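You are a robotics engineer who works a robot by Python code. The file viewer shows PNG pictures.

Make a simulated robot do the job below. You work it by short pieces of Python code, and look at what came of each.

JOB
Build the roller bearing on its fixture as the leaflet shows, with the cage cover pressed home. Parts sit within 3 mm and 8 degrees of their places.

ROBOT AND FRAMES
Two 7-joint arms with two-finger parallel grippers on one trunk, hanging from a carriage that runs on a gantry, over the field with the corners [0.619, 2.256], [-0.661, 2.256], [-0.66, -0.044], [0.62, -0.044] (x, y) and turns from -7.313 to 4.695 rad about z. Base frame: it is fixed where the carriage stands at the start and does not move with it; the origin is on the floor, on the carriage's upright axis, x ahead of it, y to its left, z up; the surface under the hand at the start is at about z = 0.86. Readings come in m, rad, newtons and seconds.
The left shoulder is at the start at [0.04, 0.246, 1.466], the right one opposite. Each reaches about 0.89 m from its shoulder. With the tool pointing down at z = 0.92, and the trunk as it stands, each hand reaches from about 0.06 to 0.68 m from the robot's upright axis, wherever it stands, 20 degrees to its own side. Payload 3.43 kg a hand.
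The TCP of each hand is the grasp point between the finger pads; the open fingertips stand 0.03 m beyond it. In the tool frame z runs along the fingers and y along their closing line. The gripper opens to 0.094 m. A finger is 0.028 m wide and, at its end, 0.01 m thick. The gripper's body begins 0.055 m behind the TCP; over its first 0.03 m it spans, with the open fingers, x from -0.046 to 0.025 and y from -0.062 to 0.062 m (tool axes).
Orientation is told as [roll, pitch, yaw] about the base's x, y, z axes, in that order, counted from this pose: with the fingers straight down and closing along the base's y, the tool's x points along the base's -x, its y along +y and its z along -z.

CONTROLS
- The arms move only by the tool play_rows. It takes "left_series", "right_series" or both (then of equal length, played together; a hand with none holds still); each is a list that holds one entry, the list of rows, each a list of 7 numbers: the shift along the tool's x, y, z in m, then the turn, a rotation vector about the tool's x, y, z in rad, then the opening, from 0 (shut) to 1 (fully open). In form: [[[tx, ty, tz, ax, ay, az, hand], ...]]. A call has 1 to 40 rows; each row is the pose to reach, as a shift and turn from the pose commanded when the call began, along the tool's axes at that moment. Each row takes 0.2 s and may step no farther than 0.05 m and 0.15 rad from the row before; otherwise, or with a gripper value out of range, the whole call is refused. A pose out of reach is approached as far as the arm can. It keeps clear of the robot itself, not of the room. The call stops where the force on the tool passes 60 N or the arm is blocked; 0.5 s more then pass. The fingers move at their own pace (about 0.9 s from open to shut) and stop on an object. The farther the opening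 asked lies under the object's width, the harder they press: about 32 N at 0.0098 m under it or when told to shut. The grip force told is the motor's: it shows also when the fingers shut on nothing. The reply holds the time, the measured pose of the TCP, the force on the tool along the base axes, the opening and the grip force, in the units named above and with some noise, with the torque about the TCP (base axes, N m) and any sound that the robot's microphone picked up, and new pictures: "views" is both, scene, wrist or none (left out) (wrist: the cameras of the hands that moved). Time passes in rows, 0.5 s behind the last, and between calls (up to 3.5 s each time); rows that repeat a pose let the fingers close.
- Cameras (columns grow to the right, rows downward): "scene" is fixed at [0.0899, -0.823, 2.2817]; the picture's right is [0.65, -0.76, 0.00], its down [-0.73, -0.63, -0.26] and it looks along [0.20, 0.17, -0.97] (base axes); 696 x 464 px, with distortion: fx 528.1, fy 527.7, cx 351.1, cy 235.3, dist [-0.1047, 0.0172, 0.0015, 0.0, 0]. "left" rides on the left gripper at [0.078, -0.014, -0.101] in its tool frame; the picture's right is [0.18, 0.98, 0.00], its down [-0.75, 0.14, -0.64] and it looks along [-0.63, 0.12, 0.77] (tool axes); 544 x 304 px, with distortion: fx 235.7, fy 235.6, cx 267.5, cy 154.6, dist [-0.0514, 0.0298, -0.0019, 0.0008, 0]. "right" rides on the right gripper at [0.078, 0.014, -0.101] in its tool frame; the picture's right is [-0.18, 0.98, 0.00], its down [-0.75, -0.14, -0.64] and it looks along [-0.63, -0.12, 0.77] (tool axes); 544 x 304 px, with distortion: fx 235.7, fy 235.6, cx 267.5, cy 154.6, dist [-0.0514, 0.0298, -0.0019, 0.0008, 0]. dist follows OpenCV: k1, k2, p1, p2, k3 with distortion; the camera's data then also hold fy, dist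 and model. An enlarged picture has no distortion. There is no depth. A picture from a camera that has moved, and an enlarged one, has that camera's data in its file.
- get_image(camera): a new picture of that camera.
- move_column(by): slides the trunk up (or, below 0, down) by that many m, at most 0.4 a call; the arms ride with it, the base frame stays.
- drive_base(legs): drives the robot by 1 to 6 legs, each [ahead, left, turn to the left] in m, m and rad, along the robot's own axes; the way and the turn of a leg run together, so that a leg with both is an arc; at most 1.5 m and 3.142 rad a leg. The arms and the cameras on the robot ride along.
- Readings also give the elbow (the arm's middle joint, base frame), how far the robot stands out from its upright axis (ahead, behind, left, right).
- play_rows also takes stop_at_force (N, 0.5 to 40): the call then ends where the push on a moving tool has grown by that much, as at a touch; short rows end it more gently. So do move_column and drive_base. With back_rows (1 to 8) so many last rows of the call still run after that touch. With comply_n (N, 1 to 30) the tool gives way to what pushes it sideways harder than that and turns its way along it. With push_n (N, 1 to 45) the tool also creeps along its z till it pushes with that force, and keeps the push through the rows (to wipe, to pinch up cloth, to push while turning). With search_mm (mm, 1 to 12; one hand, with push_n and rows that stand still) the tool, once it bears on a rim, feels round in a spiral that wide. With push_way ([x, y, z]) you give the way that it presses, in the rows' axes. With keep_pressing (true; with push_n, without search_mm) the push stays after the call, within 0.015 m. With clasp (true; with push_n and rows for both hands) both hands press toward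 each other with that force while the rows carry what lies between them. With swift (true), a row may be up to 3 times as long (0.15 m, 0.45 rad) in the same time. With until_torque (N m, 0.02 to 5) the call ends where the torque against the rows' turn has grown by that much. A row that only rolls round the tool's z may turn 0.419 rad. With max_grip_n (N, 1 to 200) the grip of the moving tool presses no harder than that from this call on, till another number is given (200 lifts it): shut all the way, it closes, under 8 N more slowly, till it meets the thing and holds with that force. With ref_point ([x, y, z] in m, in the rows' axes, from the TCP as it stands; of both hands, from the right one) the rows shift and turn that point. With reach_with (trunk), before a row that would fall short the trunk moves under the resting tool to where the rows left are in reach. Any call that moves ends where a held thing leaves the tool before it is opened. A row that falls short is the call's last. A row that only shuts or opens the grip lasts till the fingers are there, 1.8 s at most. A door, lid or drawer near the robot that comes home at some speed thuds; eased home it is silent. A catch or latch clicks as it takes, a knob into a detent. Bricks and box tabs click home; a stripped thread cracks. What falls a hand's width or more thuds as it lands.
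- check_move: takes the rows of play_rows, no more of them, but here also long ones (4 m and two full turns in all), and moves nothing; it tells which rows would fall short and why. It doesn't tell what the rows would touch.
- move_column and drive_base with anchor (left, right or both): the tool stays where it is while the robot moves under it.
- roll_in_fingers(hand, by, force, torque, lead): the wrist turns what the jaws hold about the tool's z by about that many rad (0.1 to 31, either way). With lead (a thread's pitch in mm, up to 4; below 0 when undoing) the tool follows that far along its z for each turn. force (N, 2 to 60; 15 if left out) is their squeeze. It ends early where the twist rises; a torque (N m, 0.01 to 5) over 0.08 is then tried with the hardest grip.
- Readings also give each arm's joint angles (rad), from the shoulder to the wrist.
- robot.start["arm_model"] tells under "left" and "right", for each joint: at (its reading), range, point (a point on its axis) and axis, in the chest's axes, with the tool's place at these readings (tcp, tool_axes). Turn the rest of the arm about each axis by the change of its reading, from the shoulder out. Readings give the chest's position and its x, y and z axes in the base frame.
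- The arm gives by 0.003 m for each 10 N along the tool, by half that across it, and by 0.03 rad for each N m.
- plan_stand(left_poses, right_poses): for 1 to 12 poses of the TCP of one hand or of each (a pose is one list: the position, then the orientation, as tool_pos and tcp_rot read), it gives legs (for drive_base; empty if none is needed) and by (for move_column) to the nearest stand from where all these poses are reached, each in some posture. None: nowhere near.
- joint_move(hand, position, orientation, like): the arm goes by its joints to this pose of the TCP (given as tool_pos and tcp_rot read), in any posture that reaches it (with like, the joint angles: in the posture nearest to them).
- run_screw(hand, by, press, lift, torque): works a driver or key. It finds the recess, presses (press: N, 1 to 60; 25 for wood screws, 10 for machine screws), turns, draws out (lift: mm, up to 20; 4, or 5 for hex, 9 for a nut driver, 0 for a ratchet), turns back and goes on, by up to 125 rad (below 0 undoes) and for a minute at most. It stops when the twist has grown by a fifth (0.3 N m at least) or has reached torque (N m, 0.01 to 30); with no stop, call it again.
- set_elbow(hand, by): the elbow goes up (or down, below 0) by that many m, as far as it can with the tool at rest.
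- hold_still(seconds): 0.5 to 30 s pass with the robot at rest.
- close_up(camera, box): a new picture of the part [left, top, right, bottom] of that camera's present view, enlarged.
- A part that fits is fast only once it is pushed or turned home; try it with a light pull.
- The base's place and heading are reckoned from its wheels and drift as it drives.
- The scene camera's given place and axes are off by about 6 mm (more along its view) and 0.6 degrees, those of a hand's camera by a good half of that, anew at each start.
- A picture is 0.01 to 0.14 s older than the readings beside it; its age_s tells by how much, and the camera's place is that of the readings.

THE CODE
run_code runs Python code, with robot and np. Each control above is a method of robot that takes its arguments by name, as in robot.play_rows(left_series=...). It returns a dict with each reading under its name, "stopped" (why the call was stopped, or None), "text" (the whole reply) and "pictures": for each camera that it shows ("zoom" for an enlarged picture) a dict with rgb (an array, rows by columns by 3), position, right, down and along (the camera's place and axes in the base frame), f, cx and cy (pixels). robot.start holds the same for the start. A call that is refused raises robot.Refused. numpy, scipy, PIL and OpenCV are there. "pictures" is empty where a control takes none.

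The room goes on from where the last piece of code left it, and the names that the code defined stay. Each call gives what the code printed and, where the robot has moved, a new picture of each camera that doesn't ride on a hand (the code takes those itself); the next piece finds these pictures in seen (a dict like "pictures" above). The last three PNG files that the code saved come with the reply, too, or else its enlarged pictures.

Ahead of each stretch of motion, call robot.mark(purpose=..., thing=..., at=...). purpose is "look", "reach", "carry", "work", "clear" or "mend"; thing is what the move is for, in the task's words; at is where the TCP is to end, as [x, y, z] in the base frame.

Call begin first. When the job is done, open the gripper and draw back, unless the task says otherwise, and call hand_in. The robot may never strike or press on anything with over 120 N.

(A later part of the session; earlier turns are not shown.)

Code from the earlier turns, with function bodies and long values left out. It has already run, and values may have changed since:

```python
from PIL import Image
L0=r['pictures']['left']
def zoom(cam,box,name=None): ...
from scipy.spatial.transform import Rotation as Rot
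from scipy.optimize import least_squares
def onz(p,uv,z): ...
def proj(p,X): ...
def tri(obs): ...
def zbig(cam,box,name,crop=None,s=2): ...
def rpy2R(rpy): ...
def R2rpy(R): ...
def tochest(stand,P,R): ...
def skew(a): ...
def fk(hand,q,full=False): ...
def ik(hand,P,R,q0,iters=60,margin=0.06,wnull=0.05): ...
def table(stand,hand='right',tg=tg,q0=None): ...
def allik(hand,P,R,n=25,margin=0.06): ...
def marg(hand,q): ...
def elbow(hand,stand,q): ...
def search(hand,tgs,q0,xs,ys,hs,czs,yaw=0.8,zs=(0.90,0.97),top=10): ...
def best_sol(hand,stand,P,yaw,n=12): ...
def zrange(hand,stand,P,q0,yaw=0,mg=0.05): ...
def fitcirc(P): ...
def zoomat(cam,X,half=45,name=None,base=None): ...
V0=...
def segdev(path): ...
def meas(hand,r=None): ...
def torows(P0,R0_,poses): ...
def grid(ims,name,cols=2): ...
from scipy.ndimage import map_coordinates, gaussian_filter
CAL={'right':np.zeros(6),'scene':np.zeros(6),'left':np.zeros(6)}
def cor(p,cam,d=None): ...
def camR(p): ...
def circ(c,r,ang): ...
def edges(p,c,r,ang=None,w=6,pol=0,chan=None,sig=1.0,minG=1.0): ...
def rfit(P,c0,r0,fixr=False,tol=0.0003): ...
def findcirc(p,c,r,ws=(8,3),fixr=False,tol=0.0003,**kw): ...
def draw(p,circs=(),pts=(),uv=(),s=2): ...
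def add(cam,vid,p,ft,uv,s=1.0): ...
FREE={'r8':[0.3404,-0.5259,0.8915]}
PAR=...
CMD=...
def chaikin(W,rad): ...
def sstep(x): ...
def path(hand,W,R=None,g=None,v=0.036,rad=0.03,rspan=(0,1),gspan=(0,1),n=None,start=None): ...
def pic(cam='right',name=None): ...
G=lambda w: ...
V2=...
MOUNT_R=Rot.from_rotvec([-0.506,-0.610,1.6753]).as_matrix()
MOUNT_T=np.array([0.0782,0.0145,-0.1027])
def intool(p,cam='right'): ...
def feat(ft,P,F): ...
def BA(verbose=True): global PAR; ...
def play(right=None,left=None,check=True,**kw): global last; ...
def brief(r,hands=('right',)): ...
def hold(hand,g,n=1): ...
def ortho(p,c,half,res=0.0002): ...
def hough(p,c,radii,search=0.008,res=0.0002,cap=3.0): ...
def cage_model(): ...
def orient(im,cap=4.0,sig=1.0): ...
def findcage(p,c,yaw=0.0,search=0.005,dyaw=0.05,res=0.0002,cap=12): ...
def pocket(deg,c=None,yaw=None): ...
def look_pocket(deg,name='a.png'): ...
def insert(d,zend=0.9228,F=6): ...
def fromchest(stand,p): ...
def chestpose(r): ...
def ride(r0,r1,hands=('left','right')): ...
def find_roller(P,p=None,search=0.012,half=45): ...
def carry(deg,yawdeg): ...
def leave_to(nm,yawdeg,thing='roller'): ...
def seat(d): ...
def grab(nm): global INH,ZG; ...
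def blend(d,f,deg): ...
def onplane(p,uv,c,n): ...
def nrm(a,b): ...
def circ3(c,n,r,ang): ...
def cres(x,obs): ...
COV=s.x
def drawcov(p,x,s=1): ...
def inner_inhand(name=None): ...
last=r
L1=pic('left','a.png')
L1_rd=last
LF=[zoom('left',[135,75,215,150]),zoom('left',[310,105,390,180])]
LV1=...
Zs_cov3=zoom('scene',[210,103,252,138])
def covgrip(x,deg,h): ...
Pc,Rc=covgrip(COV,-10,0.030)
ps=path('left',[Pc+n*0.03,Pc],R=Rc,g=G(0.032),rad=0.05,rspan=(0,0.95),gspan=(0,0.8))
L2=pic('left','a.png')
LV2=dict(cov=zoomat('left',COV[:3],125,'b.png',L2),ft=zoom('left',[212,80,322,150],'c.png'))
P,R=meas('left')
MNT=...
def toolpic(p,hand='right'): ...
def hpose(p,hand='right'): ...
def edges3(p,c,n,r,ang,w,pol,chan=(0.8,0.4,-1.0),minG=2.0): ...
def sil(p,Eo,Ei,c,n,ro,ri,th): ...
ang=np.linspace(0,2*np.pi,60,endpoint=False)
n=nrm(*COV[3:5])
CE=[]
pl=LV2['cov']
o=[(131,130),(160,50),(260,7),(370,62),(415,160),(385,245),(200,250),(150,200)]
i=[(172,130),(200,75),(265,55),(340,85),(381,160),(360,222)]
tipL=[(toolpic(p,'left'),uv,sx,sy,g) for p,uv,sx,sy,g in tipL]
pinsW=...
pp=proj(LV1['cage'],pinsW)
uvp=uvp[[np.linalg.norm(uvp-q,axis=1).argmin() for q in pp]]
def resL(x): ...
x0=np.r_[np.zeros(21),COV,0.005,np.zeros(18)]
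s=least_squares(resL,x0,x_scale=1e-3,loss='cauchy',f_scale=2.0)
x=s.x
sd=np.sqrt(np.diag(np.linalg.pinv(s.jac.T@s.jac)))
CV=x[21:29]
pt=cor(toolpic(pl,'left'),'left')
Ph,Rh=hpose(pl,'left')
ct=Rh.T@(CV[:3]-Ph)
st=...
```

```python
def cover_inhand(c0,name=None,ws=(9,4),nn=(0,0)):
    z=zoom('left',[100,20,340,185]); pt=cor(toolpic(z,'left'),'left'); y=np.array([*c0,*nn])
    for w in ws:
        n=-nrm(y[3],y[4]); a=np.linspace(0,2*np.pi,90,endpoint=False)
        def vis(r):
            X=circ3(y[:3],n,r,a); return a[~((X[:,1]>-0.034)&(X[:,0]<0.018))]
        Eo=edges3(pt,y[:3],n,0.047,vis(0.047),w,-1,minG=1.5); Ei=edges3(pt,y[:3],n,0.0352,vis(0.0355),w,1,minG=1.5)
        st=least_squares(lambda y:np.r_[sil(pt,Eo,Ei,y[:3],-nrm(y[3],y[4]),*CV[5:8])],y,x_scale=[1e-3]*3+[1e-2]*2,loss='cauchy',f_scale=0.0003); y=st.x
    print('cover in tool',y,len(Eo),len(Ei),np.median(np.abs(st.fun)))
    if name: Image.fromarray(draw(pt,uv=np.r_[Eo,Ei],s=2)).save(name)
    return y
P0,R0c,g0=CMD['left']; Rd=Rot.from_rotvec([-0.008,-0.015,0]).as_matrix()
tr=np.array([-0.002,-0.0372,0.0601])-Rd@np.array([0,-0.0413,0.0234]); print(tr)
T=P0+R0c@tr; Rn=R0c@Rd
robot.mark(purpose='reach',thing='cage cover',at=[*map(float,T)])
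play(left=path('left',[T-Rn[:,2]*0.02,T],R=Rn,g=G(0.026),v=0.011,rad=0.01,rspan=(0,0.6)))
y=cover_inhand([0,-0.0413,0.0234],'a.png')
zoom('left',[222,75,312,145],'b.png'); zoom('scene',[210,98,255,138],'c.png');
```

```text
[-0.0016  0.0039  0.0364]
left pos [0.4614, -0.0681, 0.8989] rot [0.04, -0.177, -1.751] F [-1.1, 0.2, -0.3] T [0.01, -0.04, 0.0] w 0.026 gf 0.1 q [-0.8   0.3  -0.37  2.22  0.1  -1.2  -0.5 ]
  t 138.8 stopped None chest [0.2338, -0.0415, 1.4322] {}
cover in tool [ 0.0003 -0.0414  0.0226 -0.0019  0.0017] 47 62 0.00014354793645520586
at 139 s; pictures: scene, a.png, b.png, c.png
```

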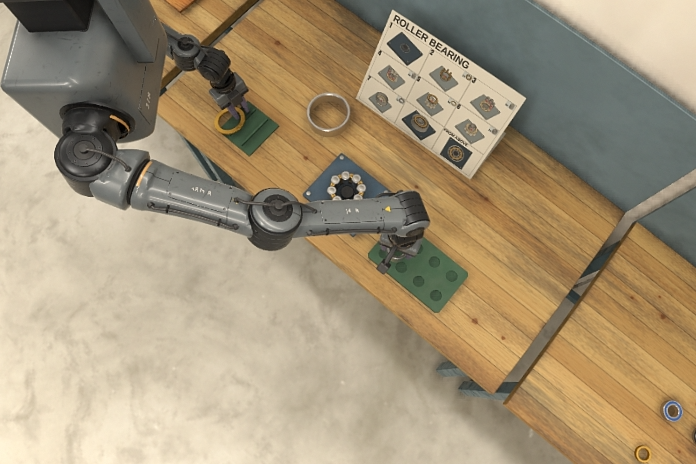

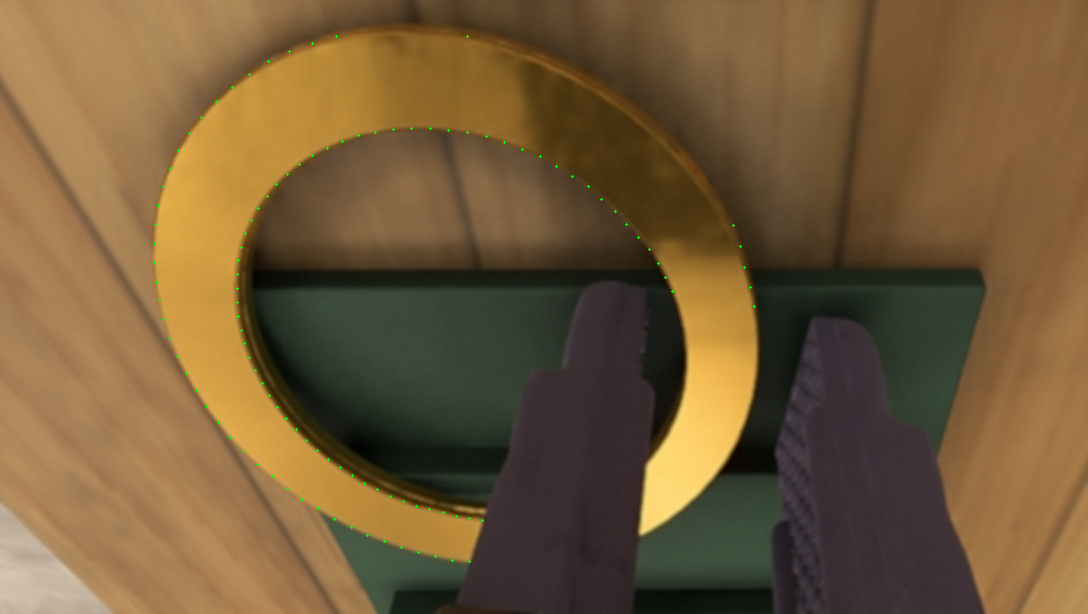

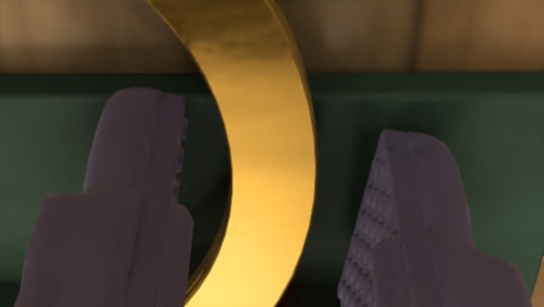

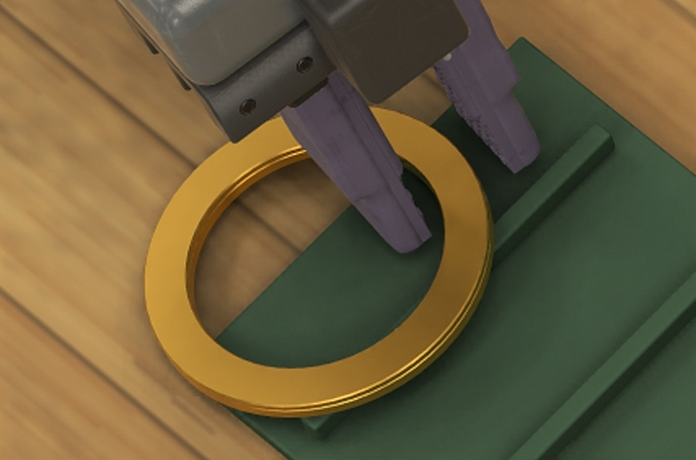

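```python
play(left=hold('left',0.0,2))
y=cover_inhand([0,-0.0413,0.0228],'a.png')
P=CMD['left'][0]
for yd in (-67.5,-90,-112.5):
    R=rpy2R([0,0,np.radians(yd)]); T=np.array([0.468,-0.484,0])-R@[y[0],y[1],0]
    ps=path('left',[[P[0],P[1],0.965],[T[0],T[1],0.965],[T[0],T[1],0.94]],R=R,rad=[0.05,0.02],rspan=(0.08,0.8))
    print(yd,T,robot.check_move(left_series=[torows(*CMD['left'][:2],ps)])['text'])
```

```text
left pos [0.4612, -0.0678, 0.8989] rot [0.04, -0.177, -1.749] F [0.3, -0.9, -0.1] T [0.01, -0.01, -0.03] w 0.0136 gf 32.8 q [-0.8   0.3  -0.37  2.22  0.1  -1.2  -0.5 ]
  t 139.7 stopped None chest [0.2338, -0.0416, 1.4322] {}
cover in tool [ 0.0006 -0.0407  0.023  -0.0031 -0.0015] 47 63 0.00015074008736784203
-67.5 [ 0.5059 -0.469   0.    ] every row is in reach
-90 [ 0.5087 -0.4846  0.    ] every row is in reach
-112.5 [ 0.5054 -0.5001  0.    ] every row is in reach
at 140 s; pictures: scene, a.png
```

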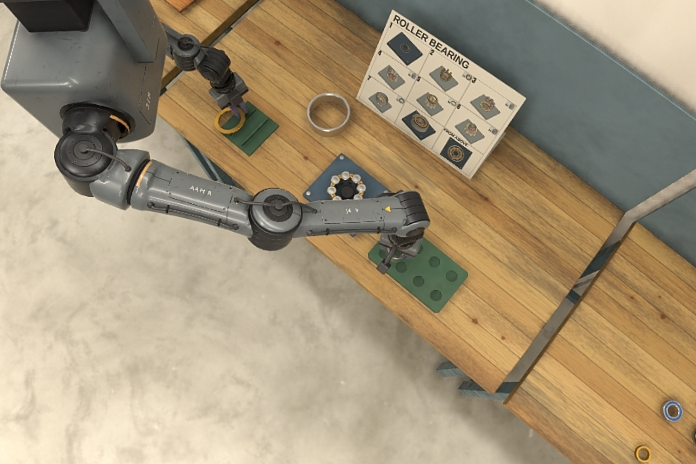

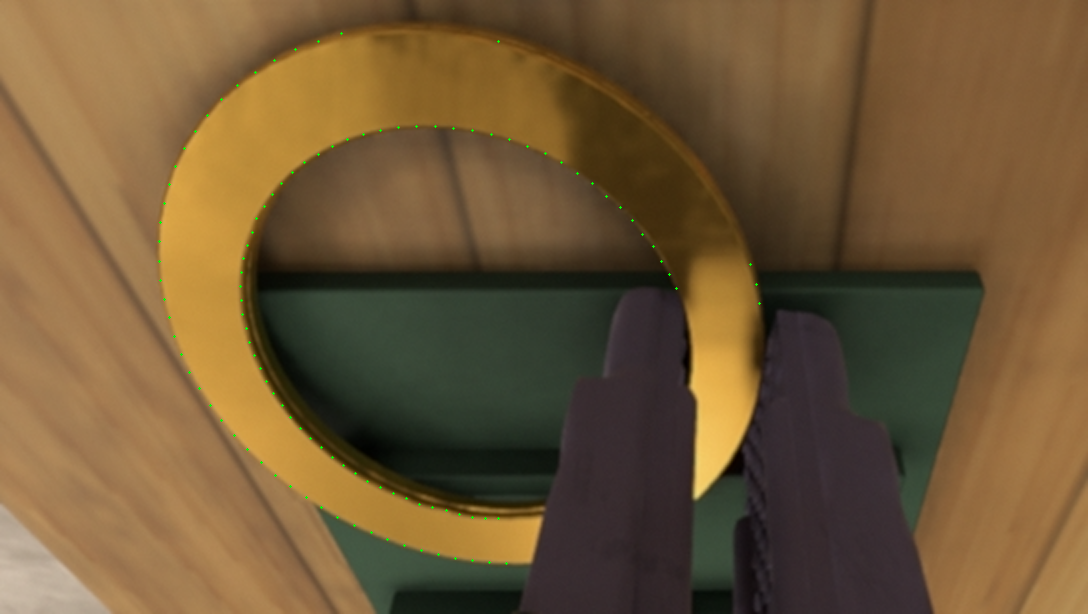

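```python
R=rpy2R([0,0,np.radians(-67.5)]); T=np.array([0.468,-0.484,0])-R@[y[0],y[1],0]
Pm,Rm=meas('left'); CMD['left']=(Pm,Rm,0.0); P=Pm
robot.mark(purpose='carry',thing='cage cover',at=[float(T[0]),float(T[1]),0.944])
play(left=path('left',[[P[0],P[1]+0.005,0.965],[T[0],T[1],0.968],[T[0],T[1],0.96]],R=R,rad=[0.05,0.02],rspan=(0.08,0.8)))
y=cover_inhand(y[:3],'a.png')
L3=pic('left'); Ph,Rh=hpose(L3,'left'); print(Ph,R2rpy(Rh),CMD['left'][0],'cover',Ph+Rh@y[:3],Rh@-nrm(y[3],y[4]))
LV3=dict(c=zoom('left',[100,0,340,165]),b=[zoomat('left',feat(('b',k),PAR,FREE),40,base=L3) for k in range(4)])
grid([draw(cor(LV3['b'][k],'left'),pts=[feat(('b',k),PAR,FREE)],s=1) for k in range(4)],'b.png')
Zs_h=zoom('scene',[312,155,382,212],'c.png')
for zz in (0.910,0.911,0.912,0.913,0.914): print(findcage(cor(LV3['c'],'left'),[0.468,-0.484,zz],-0.005,search=0.008,dyaw=0.02))
```

```text
left pos [0.5022, -0.471, 0.9615] rot [0.004, -0.001, -1.179] F [0.4, 0.6, -1.2] T [0.03, -0.03, -0.02] w 0.0136 gf 31.7 q [ 1.26 -0.18 -1.81  0.82 -1.23 -0.1   2.29]
  t 146.7 stopped None chest [0.2337, -0.0415, 1.4325] {}
cover in tool [ 0.0007 -0.0405  0.0224  0.0105 -0.0011] 55 63 0.00022834225904228705
[ 0.5027 -0.4705  0.962 ] [ 0.0051 -0.0008 -1.1784] [ 0.5059 -0.469   0.96  ] cover [ 0.4651 -0.4853  0.9395] [-0.     -0.0105  0.9999]
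(0.2126024067401886, array([ 0.468 , -0.4848,  0.91  ]), 0.007)
(0.27125221490859985, array([ 0.468 , -0.4844,  0.911 ]), 0.007)
(0.31011977791786194, array([ 0.4678, -0.484 ,  0.912 ]), 0.007)
(0.3049244284629822, array([ 0.4678, -0.4834,  0.913 ]), 0.007)
(0.24977824091911316, array([ 0.4676, -0.4828,  0.914 ]), 0.007)
at 147 s; pictures: scene, a.png, b.png, c.png
```

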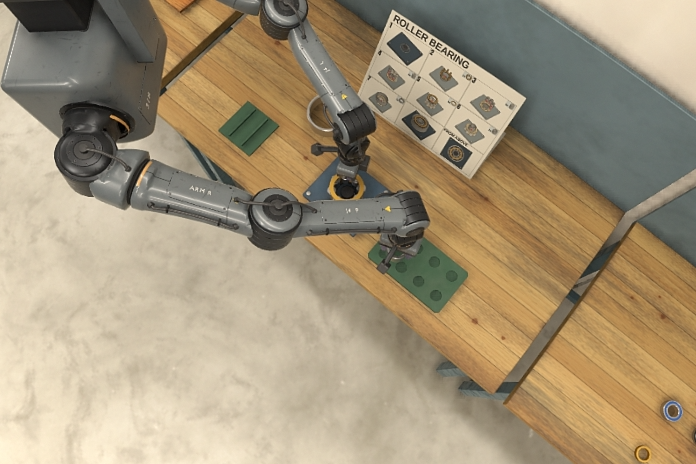

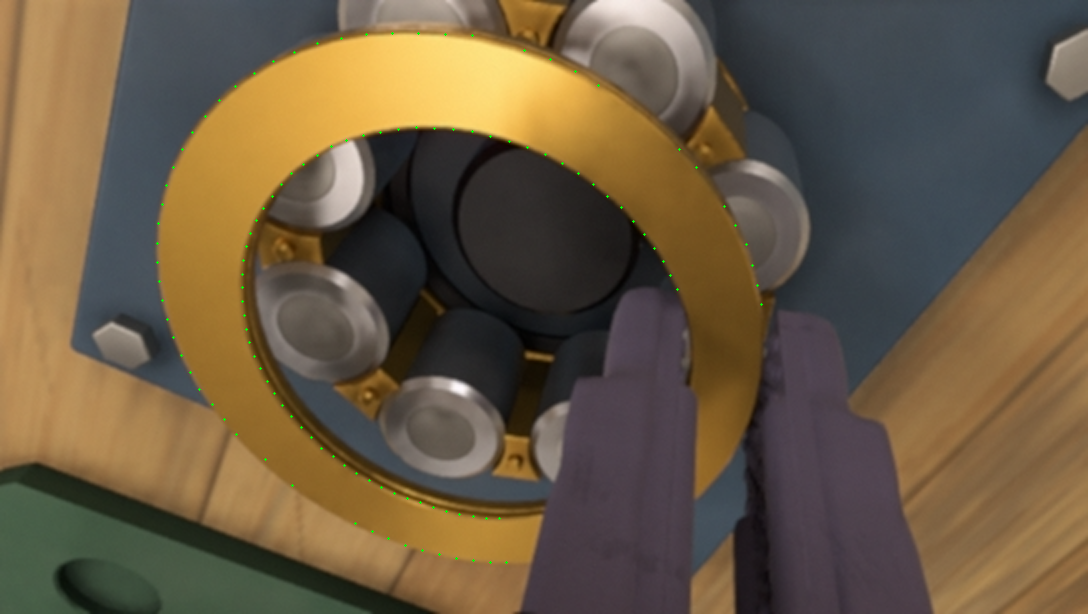

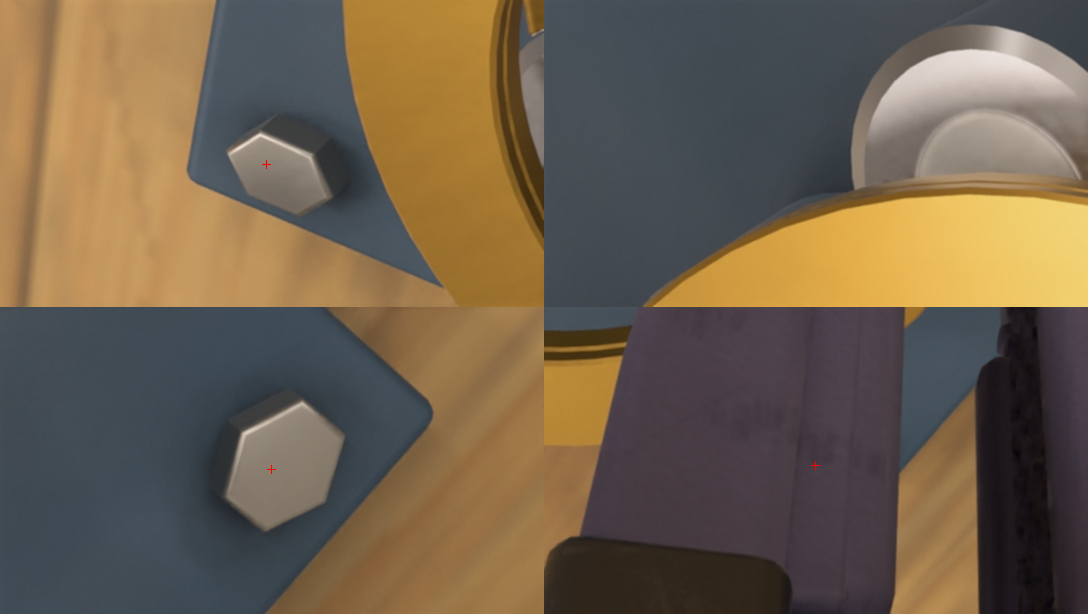

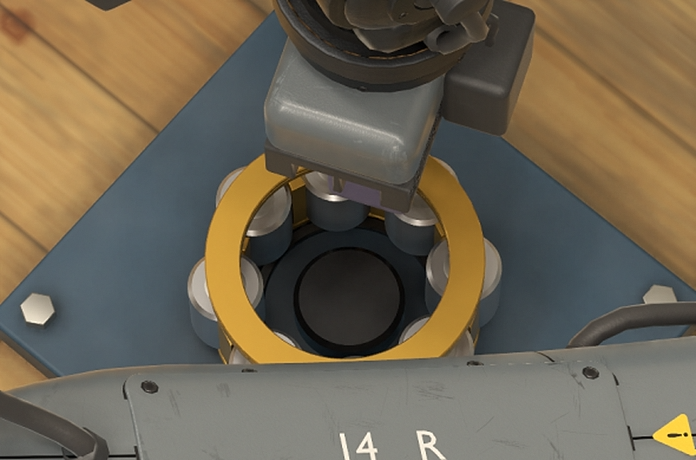

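```python
def cover_scene(z,c0,angs=None,ws=(8,4)):
    pc=cor(z,'scene'); c=np.array(c0,float); n=np.array([0,0,1.]); a=np.linspace(0,2*np.pi,120,endpoint=False) if angs is None else angs
    for w in ws:
        Eo=edges3(pc,c-n*0.002,n,0.0475,a,w,-1,minG=6); Ei=edges3(pc,c-n*0.002,n,0.035,a,w,1,minG=6)
        st=least_squares(lambda y:sil(pc,Eo,Ei,np.r_[y,c[2]],n,*CV[5:8]),c[:2],x_scale=1e-3,loss='cauchy',f_scale=0.0003); c[:2]=st.x
    print('scene cover',c,len(Eo),len(Ei),np.median(np.abs(st.fun))); return c
cs_=cover_scene(Zs_h,[0.465,-0.485,0.9395]); dS=np.array([0.4669,-0.4833])-cs_[:2]; dH=np.array([0.0027,0.0016]); print(dS,dH)
d=(dS+dH)/2 if np.linalg.norm(dS-dH)<0.002 else dH
P,R,g=CMD['left']; Rn=Rot.from_rotvec([-0.005,0,0]).as_matrix()@R
play(left=path('left',[[*(P[:2]+d),P[2]-0.006],[*(P[:2]+d),P[2]-0.0135]],R=Rn,v=0.005,rad=0.005))
y=cover_inhand(y[:3],'a.png')
L4=pic('left'); Ph,Rh=hpose(L4,'left'); cw=Ph+Rh@y[:3]; print(Ph,R2rpy(Rh),CMD['left'][0],'cover',cw,Rh@-nrm(y[3],y[4]))
LV4=dict(c=zoom('left',[100,10,340,175]),b=[zoomat('left',feat(('b',k),PAR,FREE),40,base=L4) for k in range(4)])
print(onz(cor(LV3['b'][0],'left'),(279.5,173.5),PAR['bz']),onz(cor(LV3['b'][2],'left'),(284,159),PAR['bz']))
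grid([LV4['b'][0],LV4['b'][2]],'b.png')
Zs_h=zoom('scene',[312,155,382,212],'c.png'); cs_=cover_scene(Zs_h,cw)
```

```text
scene cover [ 0.4638 -0.4858  0.9395] 69 96 0.00020639076757462266
[0.0031 0.0025] [0.0027 0.0016]
left pos [0.5054, -0.4682, 0.9473] rot [-0.002, -0.005, -1.18] F [0.4, 0.5, -1.1] T [0.0, -0.03, -0.01] w 0.0136 gf 32.0 q [ 1.24 -0.18 -1.82  0.79 -1.2  -0.1   2.27]
  t 147.9 stopped None chest [0.2337, -0.0416, 1.4325] {}
cover in tool [ 0.0007 -0.0405  0.0226  0.0071 -0.006 ] 59 63 0.00021729591889932398
[ 0.5062 -0.47    0.9481] [-0.0027 -0.0006 -1.1811] [ 0.5087 -0.4669  0.9465] cover [ 0.4684 -0.4848  0.9256] [ 0.0105 -0.0027  0.9999]
[ 0.3975 -0.5667  0.8816] [ 0.5407 -0.4012  0.8816]
scene cover [ 0.4677 -0.4836  0.9256] 67 97 0.0001808336480264884
at 148 s; pictures: scene, a.png, b.png, c.png
```

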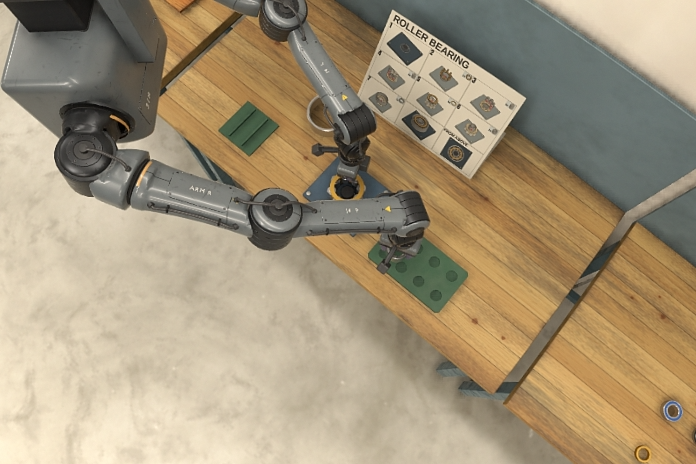

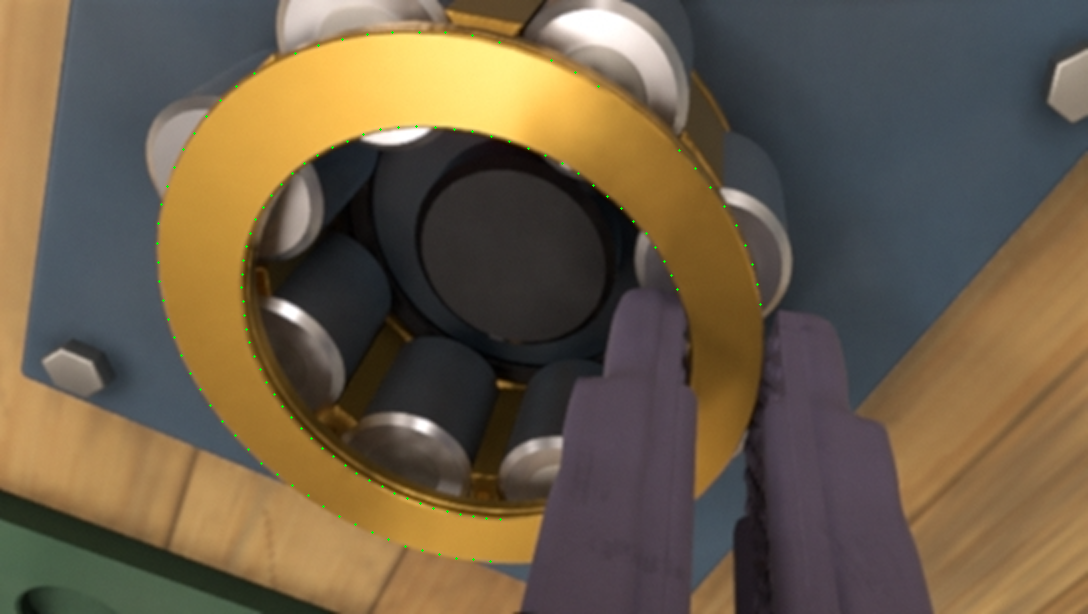

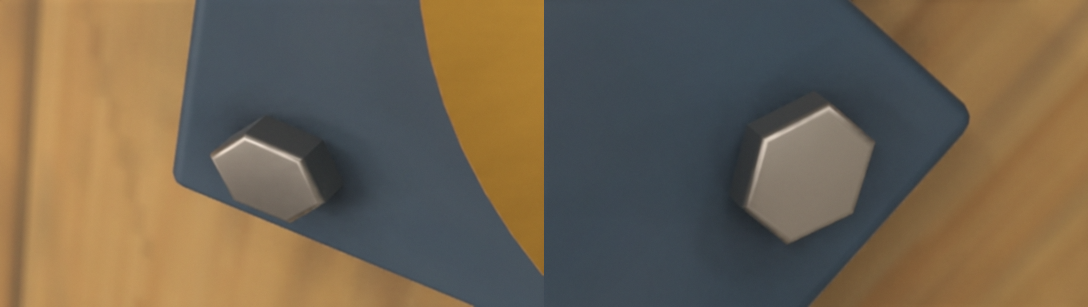

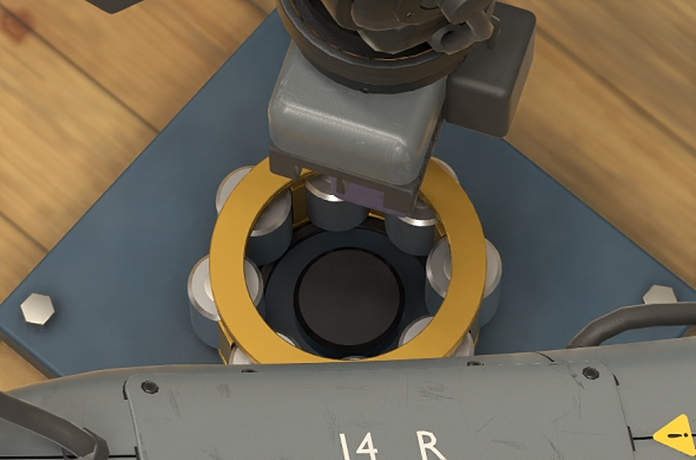

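```python
m=(onz(cor(LV4['b'][0],'left'),(267,179),PAR['bz'])+onz(cor(LV4['b'][2],'left'),(265,174),PAR['bz']))/2
dH=m[:2]+[-0.0011,0.0003]-cw[:2]; dS=np.array([0.4669,-0.4833])-cs_[:2]; print(m,dH,dS); d=(dH+dS)/2
P,R,g=CMD['left']
ps=[(np.array([*(P[:2]+d),P[2]-dz]),R,g) for dz in (0.001,0.003,0.005,0.007,0.009,0.0105)]
play(left=ps,stop_at_force=5)
y=cover_inhand(y[:3],'a.png')
L5=pic('left'); Ph,Rh=hpose(L5,'left'); cw=Ph+Rh@y[:3]; print(Ph,R2rpy(Rh),CMD['left'][0],'cover',cw,Rh@-nrm(y[3],y[4]))
Zs_h=zoom('scene',[312,155,382,212],'c.png'); cs_=cover_scene(Zs_h,cw)
zoom('left',[170,15,280,85],'b.png');
```

```text
[ 0.4686 -0.4853  0.8816] [-0.0009 -0.0002] [-0.0008  0.0003]
left pos [0.5057, -0.469, 0.9428] rot [-0.002, -0.004, -1.18] F [0.5, -0.1, -0.2] T [0.05, -0.03, 0.02] w 0.0136 gf 31.9 q [ 1.23 -0.18 -1.83  0.78 -1.2  -0.11  2.26]
  t 149.6 stopped stopped in row 6 (left hand): the force on the tool changed by as much as was asked; the commanded pose now lies on the row's line, as far along as the tool got chest [0.2338, -0.0416, 1.4324] {}
cover in tool [ 0.0006 -0.0406  0.0232  0.008   0.0056] 60 60 0.00021332411650369296
[ 0.5051 -0.4679  0.9421] [-0.0002  0.0001 -1.1796] [ 0.5079 -0.4668  0.9428] cover [ 0.4673 -0.4828  0.9189] [-0.0018 -0.0095  1.    ]
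scene cover [ 0.4671 -0.4825  0.9189] 67 85 0.0002062990412322642
at 150 s; pictures: scene, a.png, c.png, b.png
```

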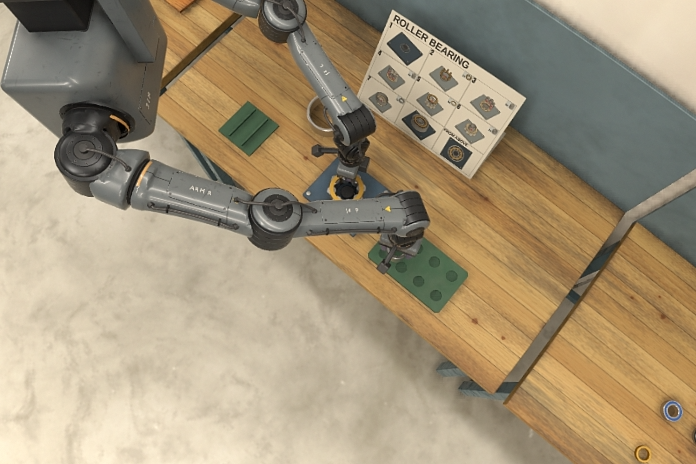

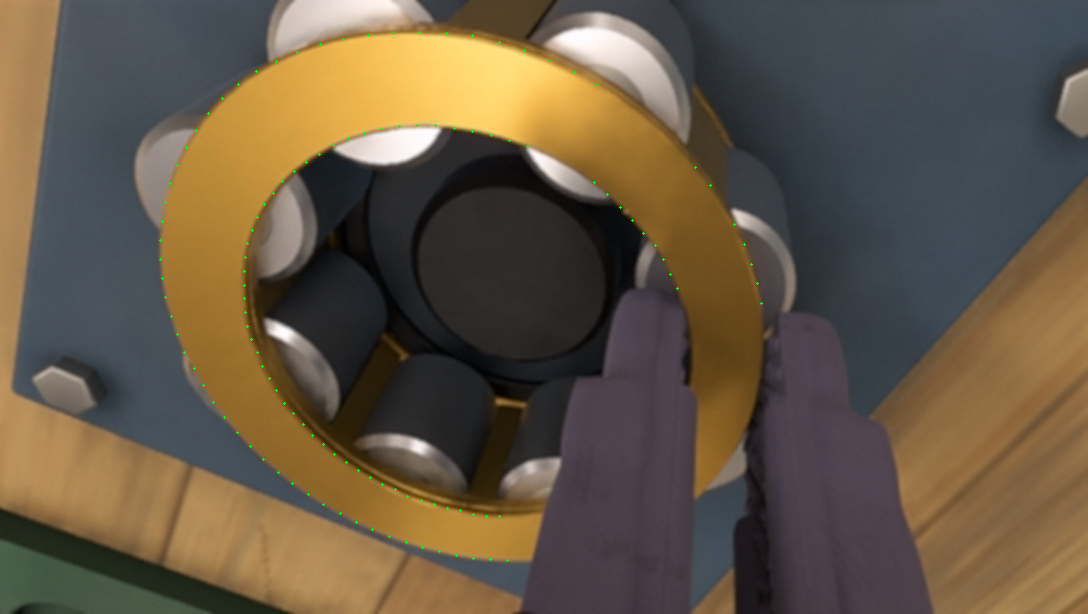

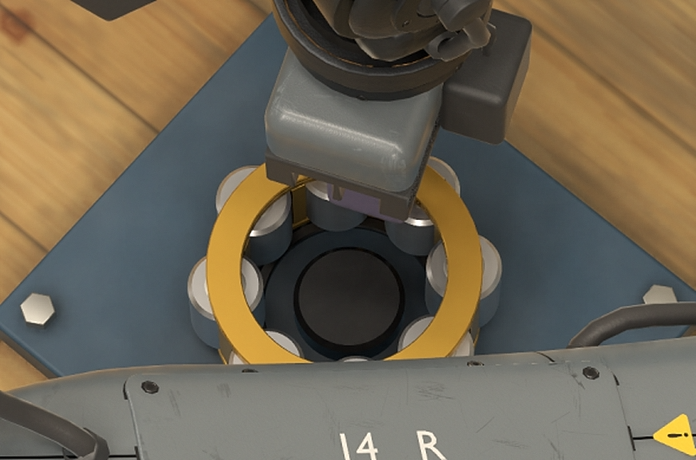

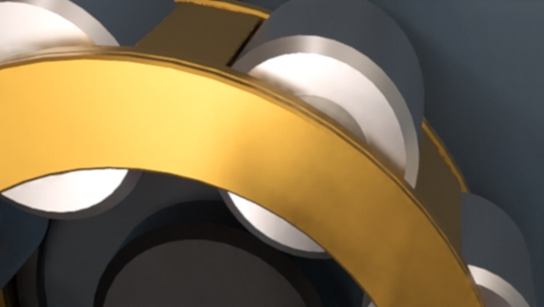

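```python
P,R,g=CMD['left']; C=P+R@np.array([0.0006,-0.0406,0]); print(C); PIN_POSE=(P.copy(),R.copy())
robot.mark(purpose='work',thing='cage cover',at=[float(C[0]),float(C[1]),0.948])
ps=hold('left',G(0.024),1)
ps+=path('left',[[P[0],P[1],0.959],[C[0],C[1],0.959],[C[0],C[1],0.955]],g=G(0.074),start=ps[-1],rad=[0.006,0.004],v=0.012,gspan=(0.3,0.8))
play(left=ps)
L6=pic('left'); Ph,Rh=hpose(L6,'left'); print(Ph,R2rpy(Rh))
def cover_mid(name=None):
    z=zoom('left',[150,20,390,185]); Ph,Rh=hpose(z,'left'); pc=cor(z,'left'); y=np.array([0.4675,-0.4835,0.919,0,0])
    for w in (9,4):
        n=nrm(y[3],y[4]); a=np.linspace(0,2*np.pi,120,endpoint=False)
        def vis(r):
            X=(circ3(y[:3],n,r,a)-Ph)@Rh; return a[~((np.abs(X[:,1])>0.033)&(X[:,0]<0.02))]
        Eo=edges3(pc,y[:3],n,0.047,vis(0.047),w,-1,minG=1.5); Ei=edges3(pc,y[:3],n,0.0352,vis(0.0355),w,1,minG=1.5)
        st=least_squares(lambda y:np.r_[sil(pc,Eo,Ei,y[:3],nrm(y[3],y[4]),*CV[5:8])],y,x_scale=[1e-3]*3+[1e-2]*2,loss='cauchy',f_scale=0.0003); y=st.x
    print('cover',y,'in tool',Rh.T@(y[:3]-Ph),len(Eo),len(Ei),np.median(np.abs(st.fun)))
    if name: Image.fromarray(draw(pc,uv=np.r_[Eo,Ei],s=2)).save(name)
    return y,Ph
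ym,Ph=cover_mid('a.png')
Zs_pre=zoom('scene',[312,155,382,212],'c.png'); cs_=cover_scene(Zs_pre,[0.467,-0.483,0.919])
Zl_pre=zoom('left',[215,25,335,100],'b.png')
```

```text
[ 0.4701 -0.4818  0.9429]
left pos [0.4663, -0.4833, 0.9538] rot [0.001, -0.005, -1.178] F [0.4, -0.5, 0.2] T [-0.04, 0.0, 0.01] w 0.0737 gf 0.0 q [ 1.23 -0.3  -1.81  0.69 -1.23 -0.11  2.28]
  t 152.1 stopped None chest [0.2338, -0.0416, 1.4325] {'heard': 'snap'}
[ 0.466  -0.4841  0.9542] [ 0.0014 -0.0052 -1.1811]
cover [ 0.4676 -0.4833  0.9196  0.01   -0.0091] in tool [0.0004 0.0017 0.0346] 61 86 0.00017068400577645998
scene cover [ 0.4669 -0.4832  0.919 ] 46 35 0.0002293187765468191
at 152 s; pictures: scene, a.png, c.png, b.png
```

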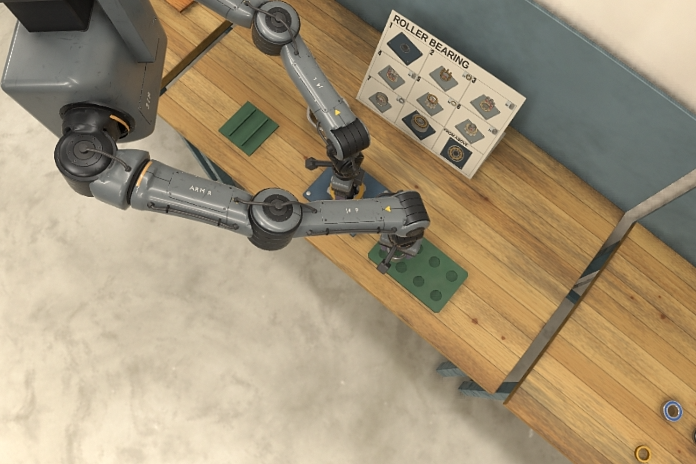

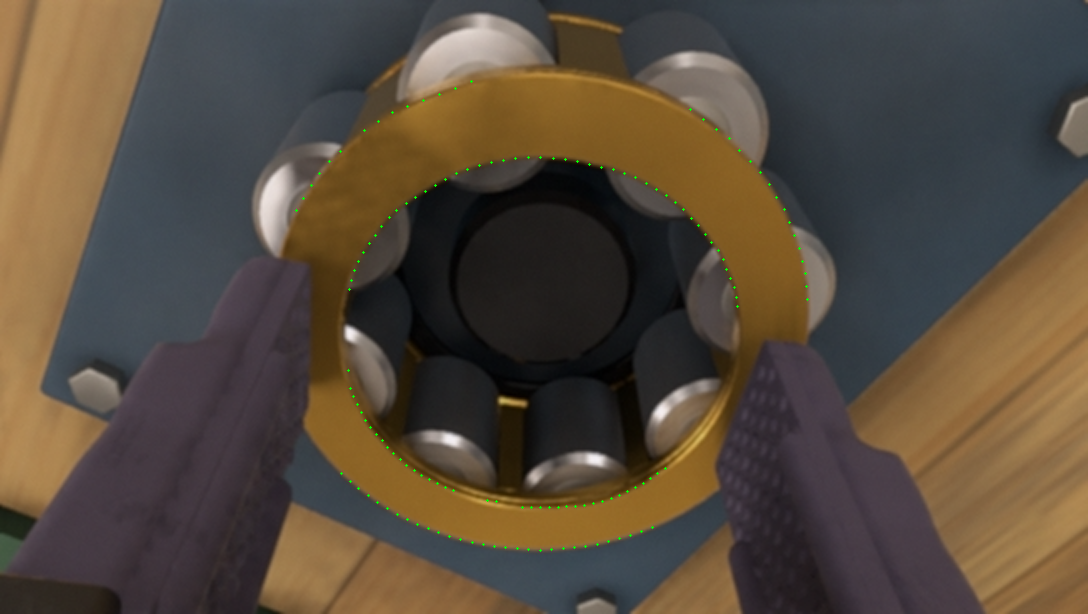

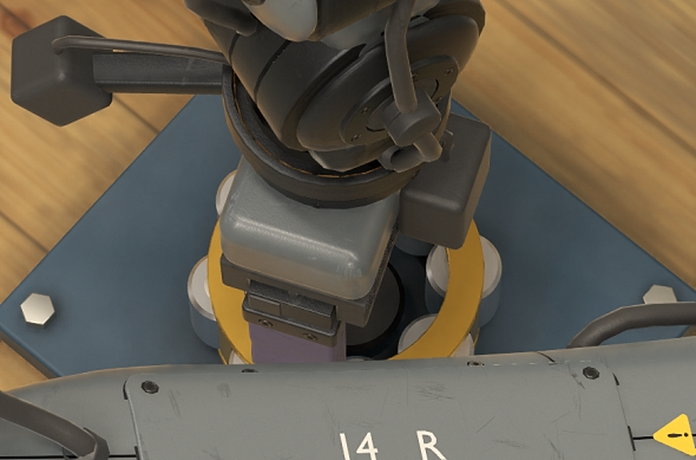

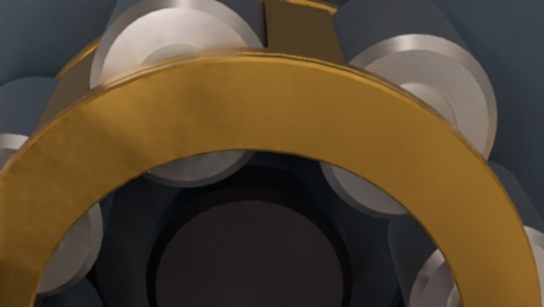

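```python
P,R,g=CMD['left']; T=P+R@np.array([0.0003,0.0014,0.0035])
r=play(left=[(T,R,g)]*8,push_n=35); print(r['text'])
ym2,Ph=cover_mid('a.png'); print(Ph)
Zs_post=zoom('scene',[312,155,382,212],'c.png'); cs_=cover_scene(Zs_post,[0.467,-0.483,0.919])
zoom('left',[215,25,335,100],'b.png');
```

```text
left pos [0.4683, -0.4837, 0.9481] rot [0.0, 0.005, -1.18] F [-2.6, 11.9, 34.9] T [0.23, 0.14, 0.1] w 0.0737 gf 0.0 q [ 1.21 -0.31 -1.82  0.64 -1.22 -0.1   2.25]
  t 153.8 stopped None chest [0.2342, -0.0415, 1.4325] {}
clock: 153.8
left_tool_pos: [0.4683, -0.4837, 0.9481]
left_tcp_rot: [0.0, 0.005, -1.18]
left_ft_force: [-2.6, 11.9, 34.9]
left_mean force: [-2.55, 11.46, 32.18]
left_wrist_torque: [0.23, 0.14, 0.1]
left_grip_width: 0.0737
left_finger_force: 0.0
left_joint angles: [1.213, -0.311, -1.819, 0.642, -1.222, -0.098, 2.251]
left_elbow: [0.5317, -0.2255, 1.3172]
right_tool_pos: [0.4165, -0.7011, 0.9735]
right_tcp_rot: [0.002, -0.007, 0.348]
right_ft_force: [0.0, -0.4, -2.8]
right_mean force: [0.01, 0.01, -3.67]
right_wrist_torque: [-0.02, 0.03, -0.02]
right_grip_width: 0.0552
right_finger_force: 31.9
right_joint angles: [1.307, 0.307, -1.765, 0.59, -1.206, 0.087, 0.663]
right_elbow: [0.2126, -0.5226, 1.339]
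left joints allow a turn about the tool's z of: [5.76, -1.745]
trunk travel left (down, up): [-0.586, 0.195]
robot x, y, heading: [0.2324, -0.0418, -0.882]
stands out: [0.678, 0.094, 0.319, 0.388]
chest position: [0.2342, -0.0415, 1.4325]
chest axes: [[0.635, -0.7725, 0.0], [0.7725, 0.635, 0.0006], [-0.0004, -0.0004, 1.0]]
cover [ 0.4666 -0.4834  0.9192  0.0066 -0.0096] in tool [-0.0001  0.0001  0.029 ] 60 86 0.00013281336225757015
[ 0.4664 -0.4835  0.9482]
scene cover [ 0.467  -0.4831  0.919 ] 50 36 0.0002590600051905305
at 154 s; pictures: scene, a.png, c.png, b.png
```

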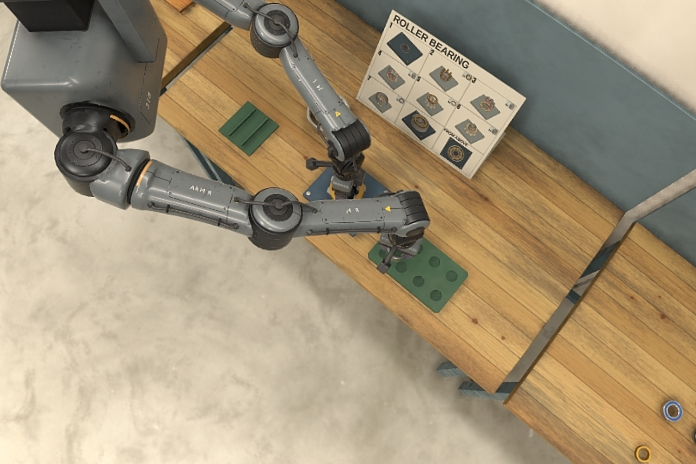

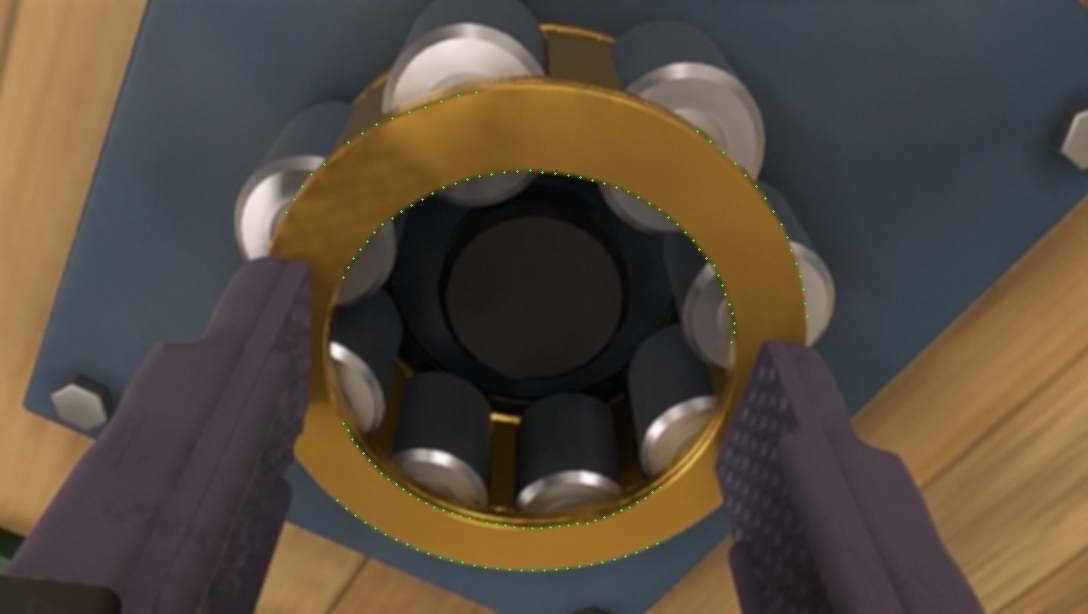

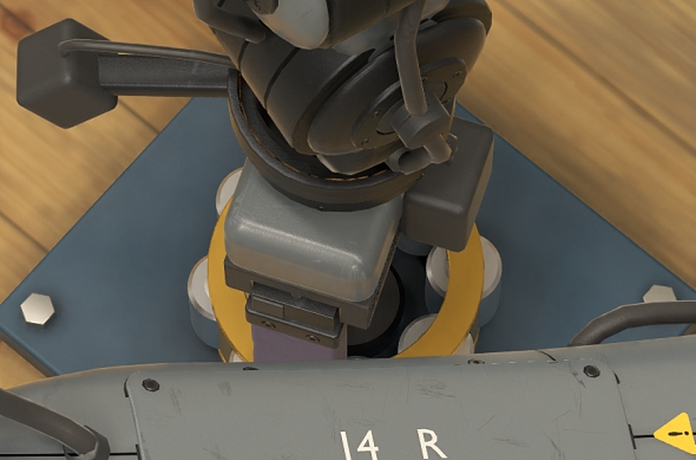

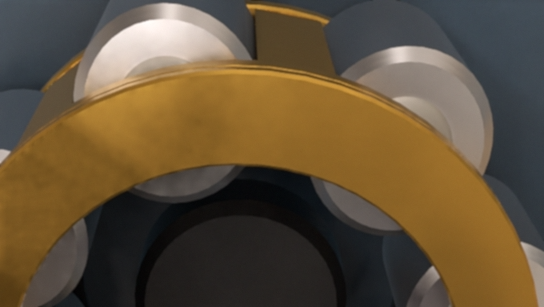

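```python
P,R,g=CMD['left']; T=P+R@np.array([0.0,0.0407,0])
robot.mark(purpose='work',thing='cage cover',at=[float(T[0]),float(T[1]),0.9445])
play(left=path('left',[[P[0],P[1],0.96],[T[0],T[1],0.96],[T[0],T[1],0.955]],g=G(0.025),rad=[0.005,0.004],v=0.011,gspan=(0.2,0.7)))
L7=pic('left'); Ph,Rh=hpose(L7,'left'); print(Ph,R2rpy(Rh))
y=cover_inhand(Rh.T@(np.array([0.4672,-0.4834,0.919])-Ph),'a.png')
```

```text
left pos [0.5072, -0.4666, 0.9442] rot [0.004, -0.004, -1.179] F [0.5, 0.3, -0.9] T [0.02, -0.02, -0.01] w 0.0247 gf 0.0 q [ 1.22 -0.18 -1.79  0.78 -1.21 -0.14  2.25]
  t 155.7 stopped None chest [0.2338, -0.0416, 1.4325] {}
[ 0.5052 -0.4677  0.9433] [ 0.0014 -0.0036 -1.1774]
cover in tool [-0.0001 -0.0412  0.025   0.0094 -0.0002] 56 59 0.00021020754083939108
at 156 s; pictures: scene, a.png
```

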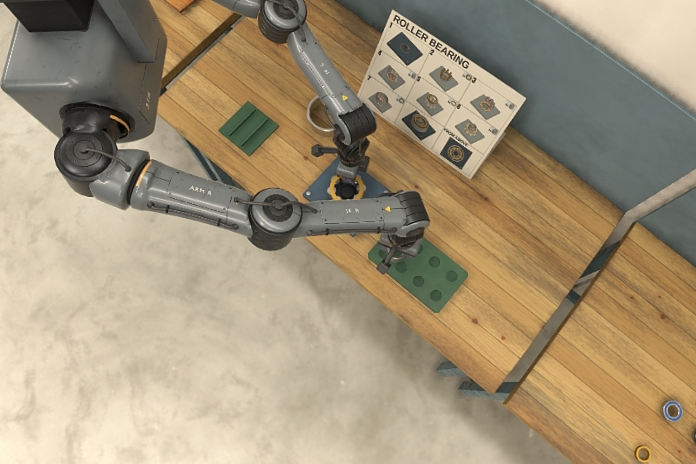

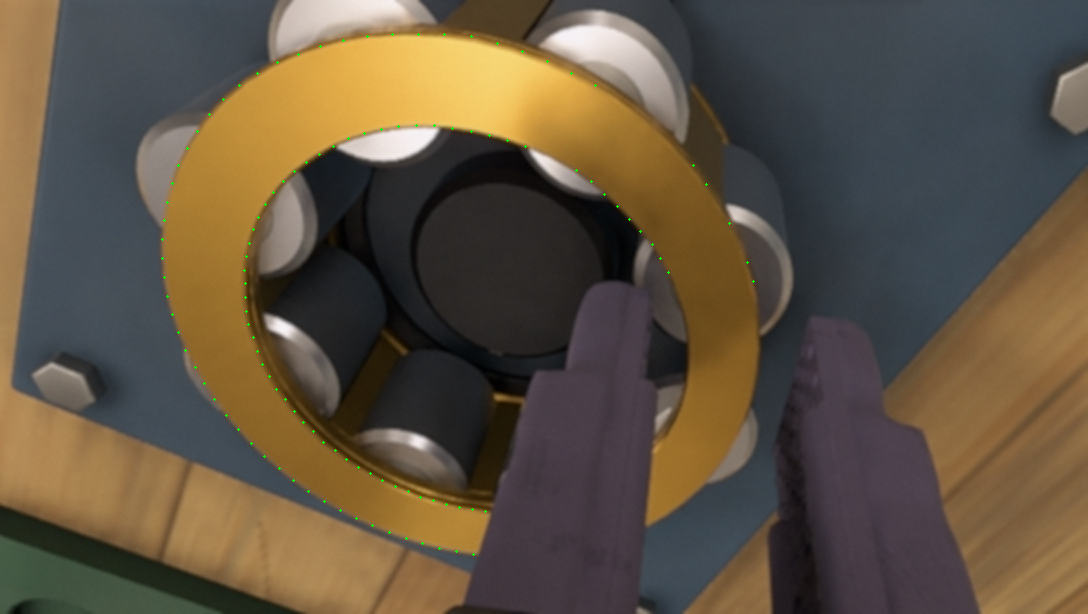

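```python
P,R,g=CMD['left']; CMD['left']=(np.array([0.5062,-0.4672,0.9438]),R,g); P=CMD['left'][0]
r=play(left=hold('left',0.0,4),max_grip_n=15); print(r.get('left_mean force'))
y0=cover_inhand(y[:3]); Za=zoom('left',[170,15,280,85])
ps=[(P+[0,0,dz],R,0.0) for dz in (0.0005,0.001,0.0015,0.002,0.002,0.002,0.002)]
r=play(left=ps,stop_at_force=7); print(r.get('left_mean force'))
y1=cover_inhand(y[:3]); Zb=zoom('left',[170,15,280,85]); print(hpose(Za,'left')[0],hpose(Zb,'left')[0])
grid([Za,Zb],'a.png')
```

```text
left pos [0.5068, -0.4671, 0.9443] rot [0.002, -0.004, -1.179] F [1.4, -1.2, -0.2] T [-0.01, 0.01, -0.01] w 0.014 gf 13.2 q [ 1.22 -0.18 -1.79  0.78 -1.21 -0.14  2.25]
  t 157.5 stopped None chest [0.2338, -0.0417, 1.4325] {}
[-0.03, -0.71, -0.13]
cover in tool [ 0.0007 -0.0405  0.0247  0.013   0.0028] 60 61 0.00020394429287616533
left pos [0.5052, -0.467, 0.9456] rot [0.004, -0.004, -1.179] F [1.1, -1.3, -1.4] T [-0.04, -0.03, 0.02] w 0.014 gf 12.8 q [ 1.22 -0.18 -1.79  0.78 -1.22 -0.14  2.25]
  t 159.1 stopped None chest [0.2337, -0.0416, 1.4325] {'heard': 'pop'}
[0.18, -1.31, -1.74]
cover in tool [ 0.0006 -0.0406  0.0247  0.0144 -0.0004] 63 61 0.00021162856910897712
[ 0.5048 -0.4682  0.9435] [ 0.5036 -0.4678  0.9468]
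at 159 s; pictures: scene, a.png
```

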